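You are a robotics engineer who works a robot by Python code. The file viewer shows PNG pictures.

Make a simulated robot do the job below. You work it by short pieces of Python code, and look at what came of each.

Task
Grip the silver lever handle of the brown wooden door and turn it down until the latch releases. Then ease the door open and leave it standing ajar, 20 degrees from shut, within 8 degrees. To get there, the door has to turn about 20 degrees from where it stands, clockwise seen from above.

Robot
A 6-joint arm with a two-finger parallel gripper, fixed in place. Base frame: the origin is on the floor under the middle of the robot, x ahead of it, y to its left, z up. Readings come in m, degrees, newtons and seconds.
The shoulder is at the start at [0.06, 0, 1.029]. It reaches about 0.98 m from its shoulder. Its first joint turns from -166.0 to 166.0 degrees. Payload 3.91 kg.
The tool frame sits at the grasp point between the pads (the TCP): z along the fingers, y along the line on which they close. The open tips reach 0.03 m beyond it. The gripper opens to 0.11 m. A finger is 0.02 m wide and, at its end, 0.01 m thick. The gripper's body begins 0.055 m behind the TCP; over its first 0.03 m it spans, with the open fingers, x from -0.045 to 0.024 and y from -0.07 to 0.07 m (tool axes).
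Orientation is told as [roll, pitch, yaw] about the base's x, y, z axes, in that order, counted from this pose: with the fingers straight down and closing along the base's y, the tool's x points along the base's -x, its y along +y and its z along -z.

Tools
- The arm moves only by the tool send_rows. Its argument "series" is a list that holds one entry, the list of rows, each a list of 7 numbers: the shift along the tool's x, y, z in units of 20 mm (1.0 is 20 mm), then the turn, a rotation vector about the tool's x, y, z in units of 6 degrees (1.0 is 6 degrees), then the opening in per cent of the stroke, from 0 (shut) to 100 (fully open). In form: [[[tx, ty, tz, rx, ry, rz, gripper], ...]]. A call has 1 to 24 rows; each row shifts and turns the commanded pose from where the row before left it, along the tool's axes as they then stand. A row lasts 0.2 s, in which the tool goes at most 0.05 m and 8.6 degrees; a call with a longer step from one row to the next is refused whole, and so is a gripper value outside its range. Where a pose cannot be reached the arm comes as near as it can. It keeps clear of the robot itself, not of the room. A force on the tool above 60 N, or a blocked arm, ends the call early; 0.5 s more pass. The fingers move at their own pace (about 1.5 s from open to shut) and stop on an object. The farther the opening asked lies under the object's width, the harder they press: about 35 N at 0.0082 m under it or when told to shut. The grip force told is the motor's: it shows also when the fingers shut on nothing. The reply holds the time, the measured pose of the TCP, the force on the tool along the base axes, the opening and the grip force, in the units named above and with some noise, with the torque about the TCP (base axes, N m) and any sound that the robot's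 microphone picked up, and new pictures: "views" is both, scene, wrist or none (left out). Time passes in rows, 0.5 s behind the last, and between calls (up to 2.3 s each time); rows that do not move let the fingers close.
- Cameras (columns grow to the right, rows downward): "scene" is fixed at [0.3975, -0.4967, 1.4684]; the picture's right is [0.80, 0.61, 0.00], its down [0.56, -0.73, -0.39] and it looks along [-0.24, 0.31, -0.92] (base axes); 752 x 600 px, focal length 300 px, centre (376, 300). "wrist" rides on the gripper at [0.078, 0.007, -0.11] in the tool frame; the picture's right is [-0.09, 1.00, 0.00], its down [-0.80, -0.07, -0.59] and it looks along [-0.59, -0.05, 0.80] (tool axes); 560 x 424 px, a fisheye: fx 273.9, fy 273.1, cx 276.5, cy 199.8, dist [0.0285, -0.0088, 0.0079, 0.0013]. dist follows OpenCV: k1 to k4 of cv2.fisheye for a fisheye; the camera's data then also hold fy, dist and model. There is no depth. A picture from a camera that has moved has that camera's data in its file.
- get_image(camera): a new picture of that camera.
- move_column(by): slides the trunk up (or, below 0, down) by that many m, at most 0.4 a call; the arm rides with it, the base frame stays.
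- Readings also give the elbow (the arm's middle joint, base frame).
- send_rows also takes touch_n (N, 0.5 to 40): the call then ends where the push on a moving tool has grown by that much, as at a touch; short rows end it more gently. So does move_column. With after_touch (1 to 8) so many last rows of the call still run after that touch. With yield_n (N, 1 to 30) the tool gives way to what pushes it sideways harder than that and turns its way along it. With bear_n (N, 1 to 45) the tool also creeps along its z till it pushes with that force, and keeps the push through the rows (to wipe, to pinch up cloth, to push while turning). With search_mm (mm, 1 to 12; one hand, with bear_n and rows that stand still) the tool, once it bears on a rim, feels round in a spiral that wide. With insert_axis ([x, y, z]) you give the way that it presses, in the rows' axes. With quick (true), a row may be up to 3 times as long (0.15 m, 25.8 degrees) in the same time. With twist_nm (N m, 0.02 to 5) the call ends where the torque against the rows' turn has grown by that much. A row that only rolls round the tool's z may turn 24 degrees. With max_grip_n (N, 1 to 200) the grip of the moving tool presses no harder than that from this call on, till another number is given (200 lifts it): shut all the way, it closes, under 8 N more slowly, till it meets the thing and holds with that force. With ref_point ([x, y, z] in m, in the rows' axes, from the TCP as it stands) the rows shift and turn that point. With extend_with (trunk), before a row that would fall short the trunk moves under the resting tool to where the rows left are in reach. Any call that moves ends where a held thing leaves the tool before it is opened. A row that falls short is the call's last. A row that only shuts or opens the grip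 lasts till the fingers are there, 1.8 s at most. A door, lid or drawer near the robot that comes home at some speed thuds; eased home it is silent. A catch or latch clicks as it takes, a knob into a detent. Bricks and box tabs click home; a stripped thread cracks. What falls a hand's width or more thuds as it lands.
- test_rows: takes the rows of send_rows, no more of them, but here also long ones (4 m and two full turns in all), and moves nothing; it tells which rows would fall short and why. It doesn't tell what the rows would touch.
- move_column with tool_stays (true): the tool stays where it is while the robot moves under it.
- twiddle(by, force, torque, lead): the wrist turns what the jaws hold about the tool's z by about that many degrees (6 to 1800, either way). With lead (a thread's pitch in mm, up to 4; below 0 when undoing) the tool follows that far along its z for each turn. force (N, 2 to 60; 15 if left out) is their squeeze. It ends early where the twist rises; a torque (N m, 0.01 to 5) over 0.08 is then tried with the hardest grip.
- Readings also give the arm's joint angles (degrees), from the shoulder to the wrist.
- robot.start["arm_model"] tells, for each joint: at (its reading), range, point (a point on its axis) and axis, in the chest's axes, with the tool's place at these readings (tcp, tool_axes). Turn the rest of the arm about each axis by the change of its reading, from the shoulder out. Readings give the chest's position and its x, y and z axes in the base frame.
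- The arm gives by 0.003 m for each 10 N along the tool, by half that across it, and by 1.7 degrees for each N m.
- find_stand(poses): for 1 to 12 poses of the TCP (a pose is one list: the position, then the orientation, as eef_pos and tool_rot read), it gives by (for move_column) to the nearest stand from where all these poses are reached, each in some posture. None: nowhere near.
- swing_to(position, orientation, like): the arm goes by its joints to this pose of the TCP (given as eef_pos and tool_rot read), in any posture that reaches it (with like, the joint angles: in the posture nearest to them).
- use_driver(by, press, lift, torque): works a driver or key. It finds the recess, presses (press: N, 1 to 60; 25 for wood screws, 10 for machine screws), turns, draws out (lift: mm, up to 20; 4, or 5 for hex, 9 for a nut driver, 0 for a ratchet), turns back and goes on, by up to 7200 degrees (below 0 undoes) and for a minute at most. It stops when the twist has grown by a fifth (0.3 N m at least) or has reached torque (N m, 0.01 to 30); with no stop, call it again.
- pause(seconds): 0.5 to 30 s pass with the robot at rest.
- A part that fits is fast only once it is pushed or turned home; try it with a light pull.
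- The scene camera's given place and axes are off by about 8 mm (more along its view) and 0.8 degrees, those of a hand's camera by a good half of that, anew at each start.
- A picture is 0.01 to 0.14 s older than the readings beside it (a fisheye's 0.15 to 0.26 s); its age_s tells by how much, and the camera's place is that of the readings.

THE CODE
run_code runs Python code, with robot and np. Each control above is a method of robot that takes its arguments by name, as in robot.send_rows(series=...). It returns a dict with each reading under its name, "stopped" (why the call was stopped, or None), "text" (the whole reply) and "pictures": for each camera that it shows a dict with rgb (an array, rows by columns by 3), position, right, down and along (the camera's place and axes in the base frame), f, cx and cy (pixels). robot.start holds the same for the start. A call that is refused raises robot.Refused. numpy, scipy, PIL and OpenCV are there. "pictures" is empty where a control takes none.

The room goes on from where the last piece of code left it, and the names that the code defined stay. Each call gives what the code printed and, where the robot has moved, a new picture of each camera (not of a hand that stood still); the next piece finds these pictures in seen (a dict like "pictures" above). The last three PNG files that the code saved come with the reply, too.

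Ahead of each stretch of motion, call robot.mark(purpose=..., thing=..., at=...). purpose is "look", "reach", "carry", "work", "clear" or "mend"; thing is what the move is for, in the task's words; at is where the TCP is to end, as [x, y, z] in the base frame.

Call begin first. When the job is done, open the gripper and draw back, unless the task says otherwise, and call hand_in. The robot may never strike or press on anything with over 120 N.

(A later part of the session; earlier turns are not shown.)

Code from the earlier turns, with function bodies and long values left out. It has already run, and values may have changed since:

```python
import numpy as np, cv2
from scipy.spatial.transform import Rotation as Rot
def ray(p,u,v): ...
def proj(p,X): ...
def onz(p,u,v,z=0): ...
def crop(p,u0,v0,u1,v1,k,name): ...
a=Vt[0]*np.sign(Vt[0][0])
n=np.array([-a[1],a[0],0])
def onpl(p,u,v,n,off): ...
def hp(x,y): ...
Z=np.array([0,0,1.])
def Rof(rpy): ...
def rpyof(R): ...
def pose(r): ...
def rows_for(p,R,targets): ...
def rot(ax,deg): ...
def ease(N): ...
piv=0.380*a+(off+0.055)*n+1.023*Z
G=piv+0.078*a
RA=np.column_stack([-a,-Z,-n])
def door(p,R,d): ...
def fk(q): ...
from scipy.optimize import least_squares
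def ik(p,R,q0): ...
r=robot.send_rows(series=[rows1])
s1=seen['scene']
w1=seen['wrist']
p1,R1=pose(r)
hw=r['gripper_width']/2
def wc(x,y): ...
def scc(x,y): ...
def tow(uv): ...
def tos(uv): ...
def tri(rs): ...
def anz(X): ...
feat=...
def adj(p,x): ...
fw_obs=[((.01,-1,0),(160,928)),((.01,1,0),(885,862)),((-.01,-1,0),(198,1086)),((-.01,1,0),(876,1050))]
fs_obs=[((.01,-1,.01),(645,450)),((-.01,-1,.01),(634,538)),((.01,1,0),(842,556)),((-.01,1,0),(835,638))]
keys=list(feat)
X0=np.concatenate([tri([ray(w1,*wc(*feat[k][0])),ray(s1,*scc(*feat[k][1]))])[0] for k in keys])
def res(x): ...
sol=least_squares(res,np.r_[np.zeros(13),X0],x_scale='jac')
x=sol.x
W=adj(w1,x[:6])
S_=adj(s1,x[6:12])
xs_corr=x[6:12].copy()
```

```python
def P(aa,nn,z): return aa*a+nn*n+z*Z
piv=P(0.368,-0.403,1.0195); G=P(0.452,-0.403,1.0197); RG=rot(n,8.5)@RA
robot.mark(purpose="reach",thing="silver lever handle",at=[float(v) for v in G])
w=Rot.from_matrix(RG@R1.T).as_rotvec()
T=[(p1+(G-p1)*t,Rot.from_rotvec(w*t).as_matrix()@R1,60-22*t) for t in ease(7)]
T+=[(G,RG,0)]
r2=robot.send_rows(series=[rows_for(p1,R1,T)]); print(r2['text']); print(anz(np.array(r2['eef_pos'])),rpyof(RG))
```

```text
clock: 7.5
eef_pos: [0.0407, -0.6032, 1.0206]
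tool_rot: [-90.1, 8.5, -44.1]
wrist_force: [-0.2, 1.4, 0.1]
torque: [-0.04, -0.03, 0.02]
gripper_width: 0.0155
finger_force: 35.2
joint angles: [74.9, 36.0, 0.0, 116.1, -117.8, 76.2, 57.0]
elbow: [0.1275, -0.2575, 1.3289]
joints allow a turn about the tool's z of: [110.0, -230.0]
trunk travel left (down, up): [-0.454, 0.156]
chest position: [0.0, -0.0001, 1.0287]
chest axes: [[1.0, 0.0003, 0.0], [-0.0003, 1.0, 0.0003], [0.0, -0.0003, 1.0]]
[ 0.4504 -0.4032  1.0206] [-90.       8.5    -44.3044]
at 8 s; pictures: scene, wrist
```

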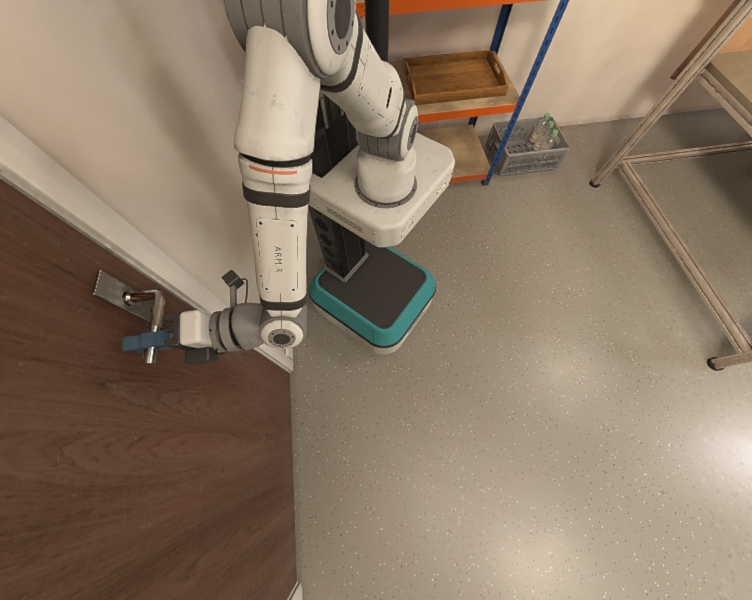

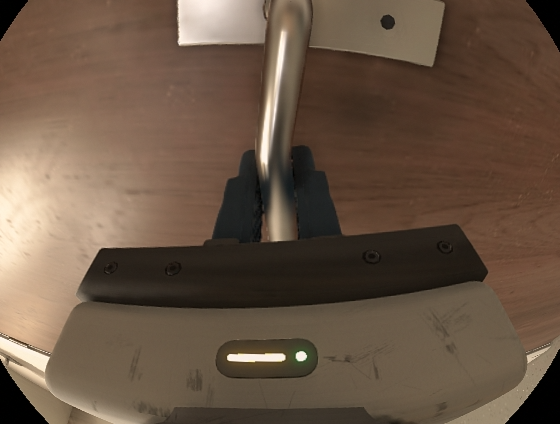

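```python
pg,Rg=pose(r2)
def lever(d): Q=rot(n,d); return piv+Q@(pg-piv),Q@Rg
robot.mark(purpose="work",thing="silver lever handle",at=[float(v) for v in lever(40)[0]])
T=[(*lever(d),0) for d in (1.5,4.5,8,12,16,19.5,22,24)]
r3=robot.send_rows(series=[rows_for(pg,Rg,T)]); print(r3['text'])
def rep(r):
    p,R=pose(r); v=p-piv; F=np.array(r['wrist_force']); M=np.array(r['torque'])
    print('anz',anz(p),'ang',np.degrees(np.arctan2(-v[2],v@a)-np.arctan2(-(pg-piv)[2],(pg-piv)@a)),'F',anz(F),'M',anz(M),'Mpiv',(np.cross(v,F)+M)@n)
rep(r3); print(anz(lever(24)[0]))
```

```text
clock: 9.5
eef_pos: [0.0361, -0.5993, 0.9889]
tool_rot: [-90.4, 31.8, -44.4]
wrist_force: [-2.7, 3.6, 0.3]
torque: [-0.38, -0.21, -0.03]
gripper_width: 0.0156
finger_force: 35.5
joint angles: [75.2, 40.0, 0.0, 116.6, -119.0, 78.5, 38.0]
elbow: [0.1353, -0.2731, 1.3112]
joints allow a turn about the tool's z of: [130.0, -210.0]
trunk travel left (down, up): [-0.454, 0.156]
chest position: [-0.0002, 0.0004, 1.0288]
chest axes: [[1.0, 0.0003, 0.0002], [-0.0003, 1.0, -0.0003], [-0.0002, 0.0003, 1.0]]
anz [ 0.4444 -0.4037  0.9889] ang 22.58457073851761 F [-4.4467  0.6904  0.3   ] M [-0.1253 -0.4157 -0.03  ] Mpiv -0.3025614951136446
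[ 0.4438 -0.4032  0.987 ]
at 10 s; pictures: scene, wrist
```

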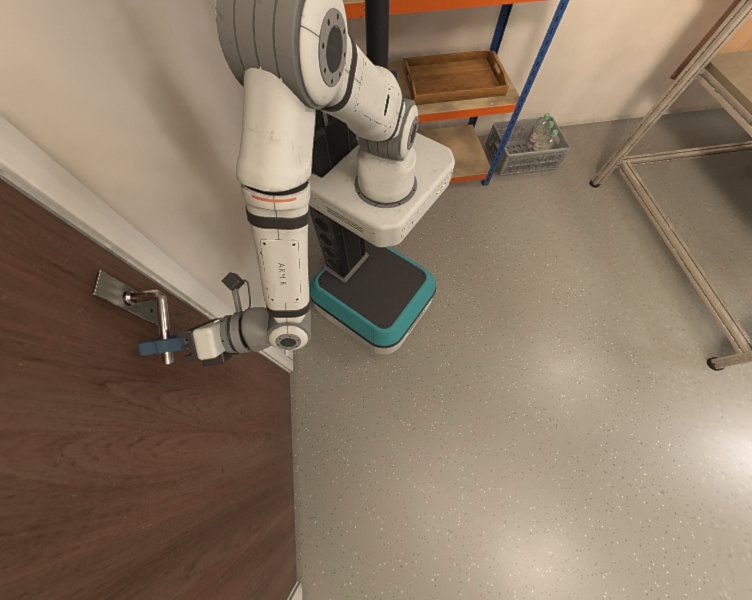

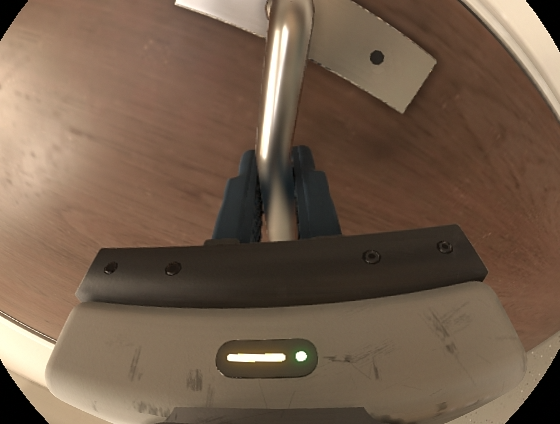

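```python
T=[(*lever(d),0) for d in np.arange(25.5,54.1,1.5)]
r4=robot.send_rows(series=[rows_for(*lever(24),T)],touch_n=6); print(r4['text']); rep(r4)
```

```text
clock: 13.1
eef_pos: [0.0275, -0.5903, 0.9659]
tool_rot: [-90.6, 49.4, -44.5]
wrist_force: [1.1, -0.6, 0.7]
torque: [-0.35, -0.35, 0.11]
gripper_width: 0.0156
finger_force: 35.3
joint angles: [76.1, 41.9, 0.0, 118.4, -120.6, 80.1, 23.8]
elbow: [0.1308, -0.2873, 1.2993]
joints allow a turn about the tool's z of: [150.0, -190.0]
trunk travel left (down, up): [-0.454, 0.156]
chest position: [0.0, 0.0002, 1.0287]
chest axes: [[1.0, 0.0002, 0.0], [-0.0002, 1.0, 0.0], [0.0, 0.0, 1.0]]
stopped in row 15: the force on the tool changed by as much as was asked; the commanded pose now lies on the row's line, as far along as the tool got
anz [ 0.432  -0.4032  0.9659] ang 40.71642559153071 F [1.2063 0.3389 0.7   ] M [-0.006  -0.4949  0.11  ] Mpiv -0.6043859036730151
at 13 s; pictures: scene, wrist
```

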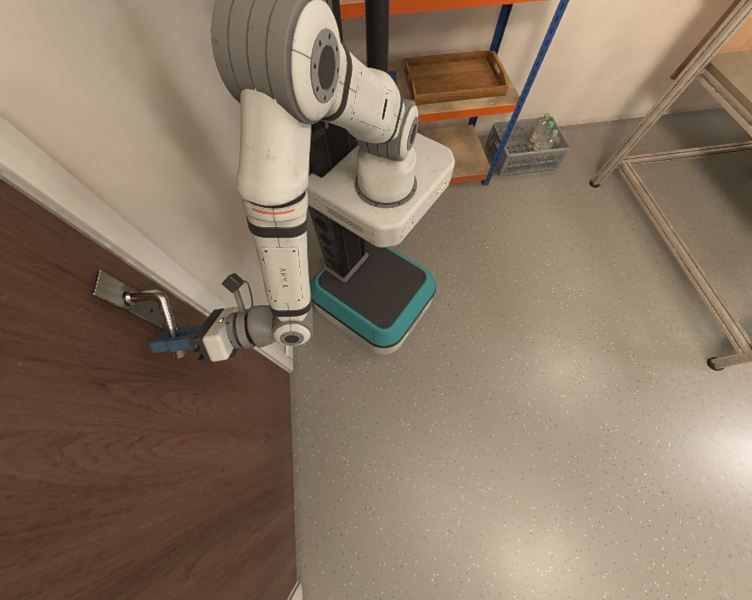

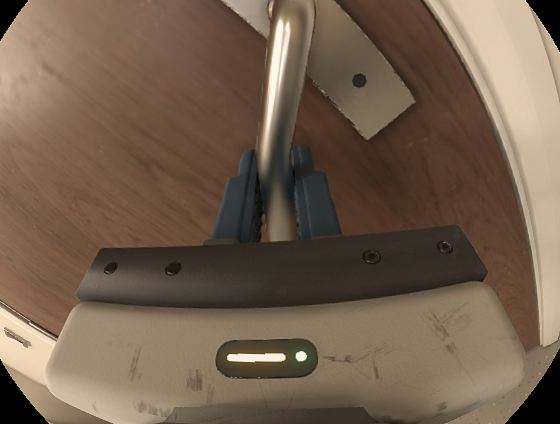

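```python
H=P(1.098,-0.448,0)
p4,R4=pose(r4)
robot.mark(purpose="work",thing="brown wooden door",at=[float(v) for v in door(pg,Rg,20)[0]])
T=[(*door(p4,R4,d),0) for d in (0.15,0.4,0.8,1.2,1.6,2.0)]
r5=robot.send_rows(series=[rows_for(p4,R4,T)],touch_n=18); print(r5['text']); rep(r5); print(anz(T[-1][0]),rpyof(T[-1][1]))
```

```text
clock: 14.7
eef_pos: [0.0453, -0.5744, 0.9657]
tool_rot: [-90.3, 49.3, -46.4]
wrist_force: [1.2, -2.1, 0.9]
torque: [-0.49, -0.33, -0.11]
gripper_width: 0.0156
finger_force: 35.0
joint angles: [72.9, 41.7, 0.0, 118.9, -115.5, 81.6, 23.3]
elbow: [0.1472, -0.281, 1.3034]
joints allow a turn about the tool's z of: [150.0, -190.0]
trunk travel left (down, up): [-0.454, 0.156]
chest position: [0.0003, 0.0001, 1.0288]
chest axes: [[1.0, 0.0002, -0.0003], [-0.0002, 1.0, 0.0001], [0.0003, -0.0001, 1.0]]
anz [ 0.4336 -0.3794  0.9657] ang 40.11200765187457 F [ 2.3256 -0.6647  0.9   ] M [-0.1202 -0.5784 -0.11  ] Mpiv -0.7625835792760695
[ 0.434  -0.38    0.9659] [-90.6  49.4 -46.5]
at 15 s; pictures: scene, wrist
```

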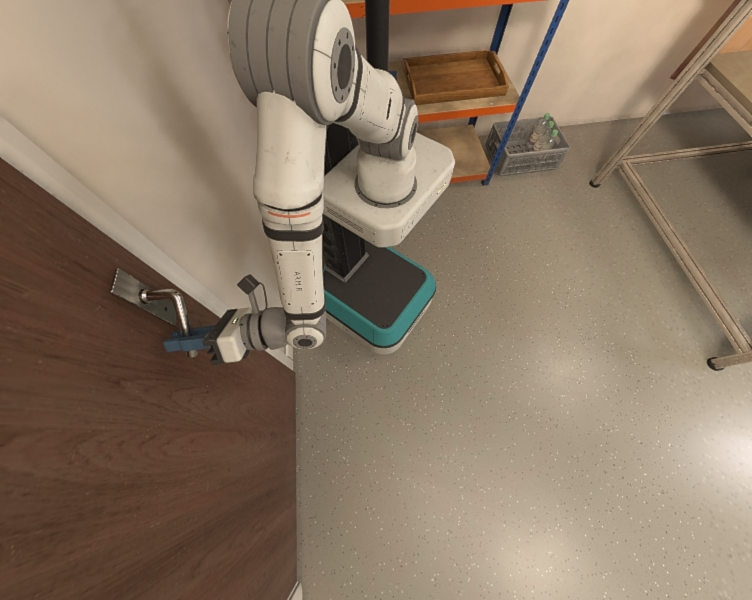

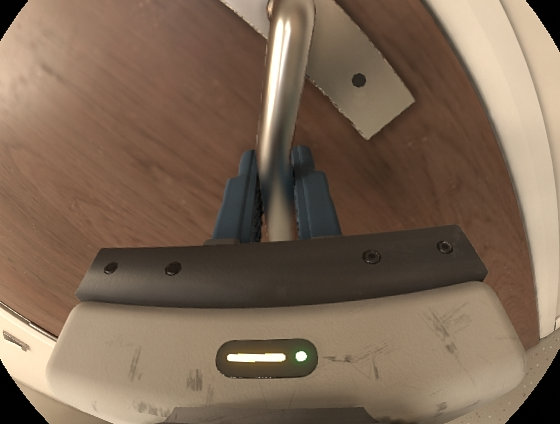

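```python
e=ease(24); T=[]
for i,t in enumerate(e):
    d=2+18*t; u=np.clip((i+1-7)/16,0,1); l=41*(1+np.cos(np.pi*u))/2
    T.append((*door(*lever(l),d),0))
rows=rows_for(*door(*lever(41),2),T)
tr=robot.test_rows(series=[rows])['text']; print(tr)
if 'every row' in tr:
    r6=robot.send_rows(series=[rows]); print(r6['text']); print(T[-1][0],rpyof(T[-1][1]))
```

```text
every row is in reach
clock: 19.8
eef_pos: [0.2357, -0.489, 1.0203]
tool_rot: [-90.8, 9.3, -64.3]
wrist_force: [4.3, -14.0, -1.0]
torque: [-0.07, -0.07, -0.06]
gripper_width: 0.0155
finger_force: 34.9
joint angles: [48.0, 42.0, 0.0, 103.4, -76.9, 99.8, 47.2]
elbow: [0.2578, -0.2222, 1.2989]
joints allow a turn about the tool's z of: [120.0, -220.0]
trunk travel left (down, up): [-0.454, 0.156]
chest position: [0.0, -0.0019, 1.029]
chest axes: [[1.0, 0.0001, -0.0006], [-0.0001, 1.0, 0.0015], [0.0006, -0.0015, 1.0]]
[ 0.2324 -0.4846  1.0206] [-90.1   8.5 -64.1]
at 20 s; pictures: scene, wrist
```

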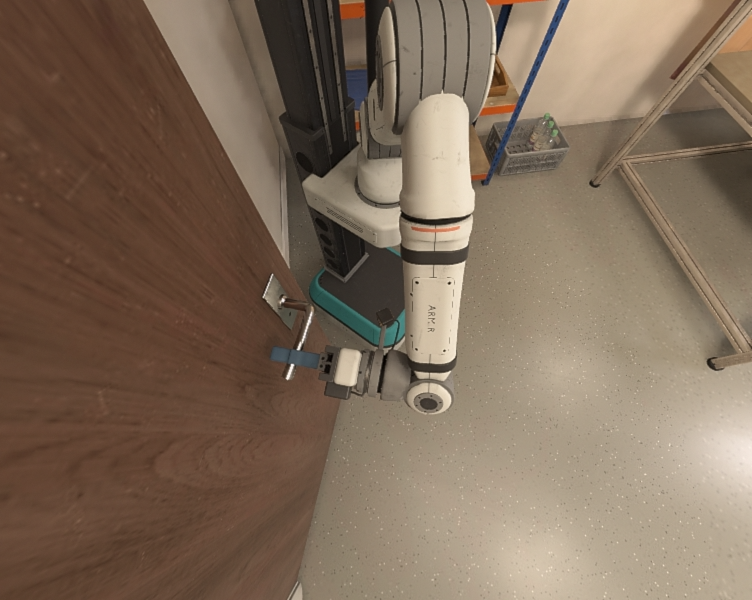

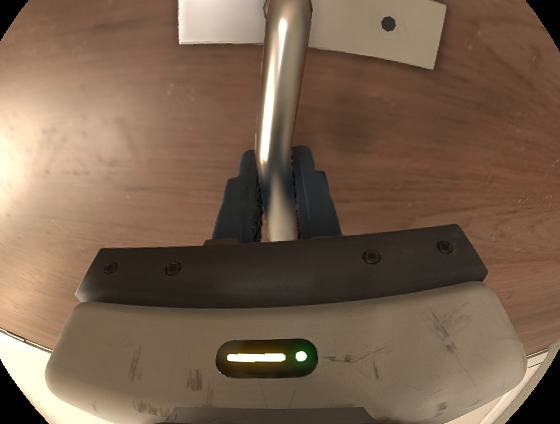

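```python
def door_angle(p):
    C=adj(p,xs_corr); g=p['rgb'].astype(float); pts=[]
    for v in range(425,572,4):
        u0=int(np.interp(v,[410,581],[338,297])); row=g[v,u0-14:u0+15,1]; row=np.convolve(row,[.25,.5,.25],'same'); d=np.diff(row)[1:-1]; i=np.argmax(d)
        pts.append(onz(C,u0-14+1.5+i,v,0.008))
    pts=np.array(pts)
    for it in range(3):
        c=pts.mean(0); _,S,Vt=np.linalg.svd(pts-c); dd=np.abs((pts-c)@Vt[1]); pts=pts[dd<max(0.004,2*np.median(dd))]
    b=Vt[0]*np.sign(Vt[0][0]); return np.degrees(np.arctan2(b[1],b[0])),len(pts),S
A=[onz(S_,*uv,0.008) for uv in [(289.7,373),(296.7,581)]]; shut=np.degrees(np.arctan2(*(A[1]-A[0])[[1,0]]))
da=door_angle(seen['scene']); print(shut,da,shut-da[0])
p6,R6=pose(r6)
back=p6-0.10*R6[:,2]
T=[(p6,R6,40)]+[(p6+(back-p6)*t,R6,40+60*(i+1)/7) for i,t in enumerate(ease(7))]
rowsb=rows_for(p6,R6,T); print(robot.test_rows(series=[rowsb])['text'])
```

```text
-44.474976567401775 (np.float64(-64.66999573158509), 35, array([0.9303, 0.0067, 0.    ])) 20.195019164183314
every row is in reach
at 20 s; pictures: scene, wrist
```

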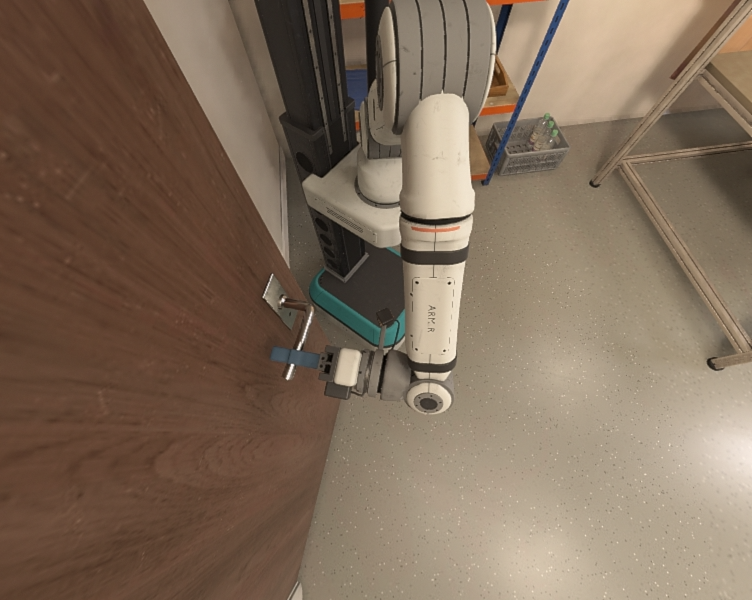

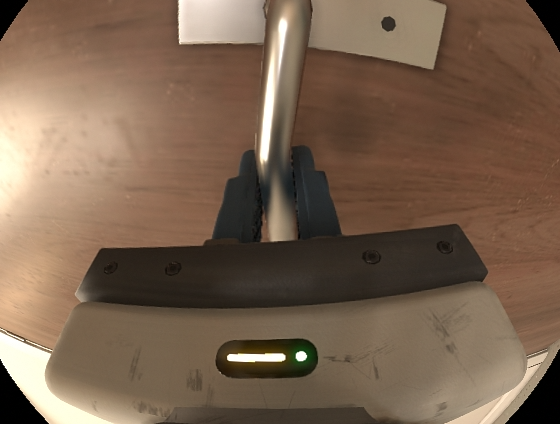

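```python
robot.mark(purpose="clear",thing="silver lever handle",at=[float(v) for v in back])
r7=robot.send_rows(series=[rowsb],views="scene"); print(r7['text'])
da=door_angle(r7['pictures']['scene']); print(da,shut-da[0])
```

```text
clock: 23.3
eef_pos: [0.3222, -0.4422, 1.0166]
tool_rot: [-90.8, 9.4, -64.3]
wrist_force: [-0.2, -0.6, 0.3]
torque: [0.04, 0.02, -0.03]
gripper_width: 0.1098
finger_force: 0.1
joint angles: [38.2, 45.5, 0.0, 96.3, -69.6, 106.3, 45.2]
elbow: [0.3051, -0.1947, 1.2827]
joints allow a turn about the tool's z of: [120.0, -210.0]
trunk travel left (down, up): [-0.454, 0.156]
chest position: [-0.0003, 0.0007, 1.0297]
chest axes: [[1.0, 0.0, -0.0002], [0.0, 1.0, 0.0], [0.0002, 0.0, 1.0]]
(np.float64(-64.65665125313079), 35, array([0.9302, 0.007 , 0.    ])) 20.181674685729014
at 23 s; pictures: scene, wrist
```

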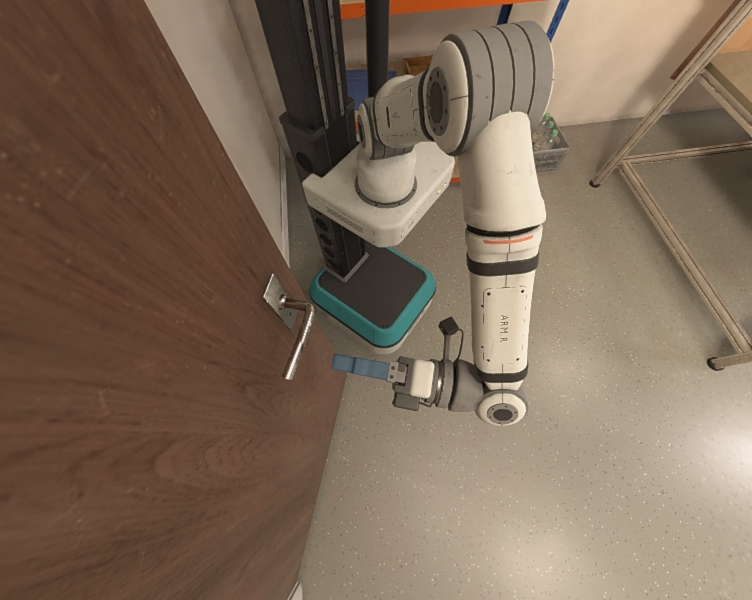

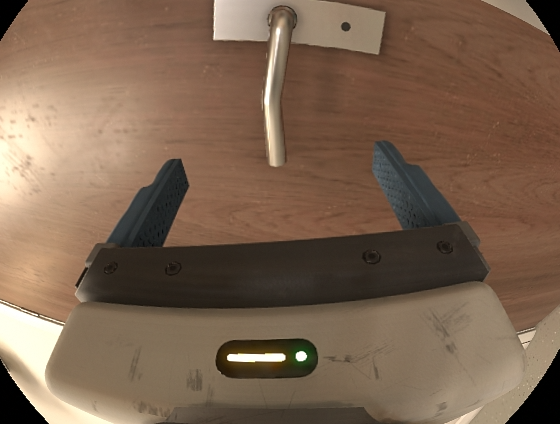

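```python
im=robot.get_image(camera="scene"); pp=im['pictures']['scene']; da=door_angle(pp); print(im.get('clock'),shut-da[0])
A_=cv2.cvtColor(r7['pictures']['scene']['rgb'][265:390,250:325],cv2.COLOR_RGB2GRAY).astype(np.float32); B_=cv2.cvtColor(pp['rgb'][265:390,250:325],cv2.COLOR_RGB2GRAY).astype(np.float32)
m=cv2.matchTemplate(B_,A_[5:-5,5:-5],cv2.TM_CCOEFF_NORMED); print(np.array(np.unravel_index(m.argmax(),m.shape))-5,m.max())
```

```text
None 20.18152299650503
[0 0] 0.99939084
at 23 s; pictures: none, as the robot has not moved
```

Request:
hand_in()

```text
Handed in.
```

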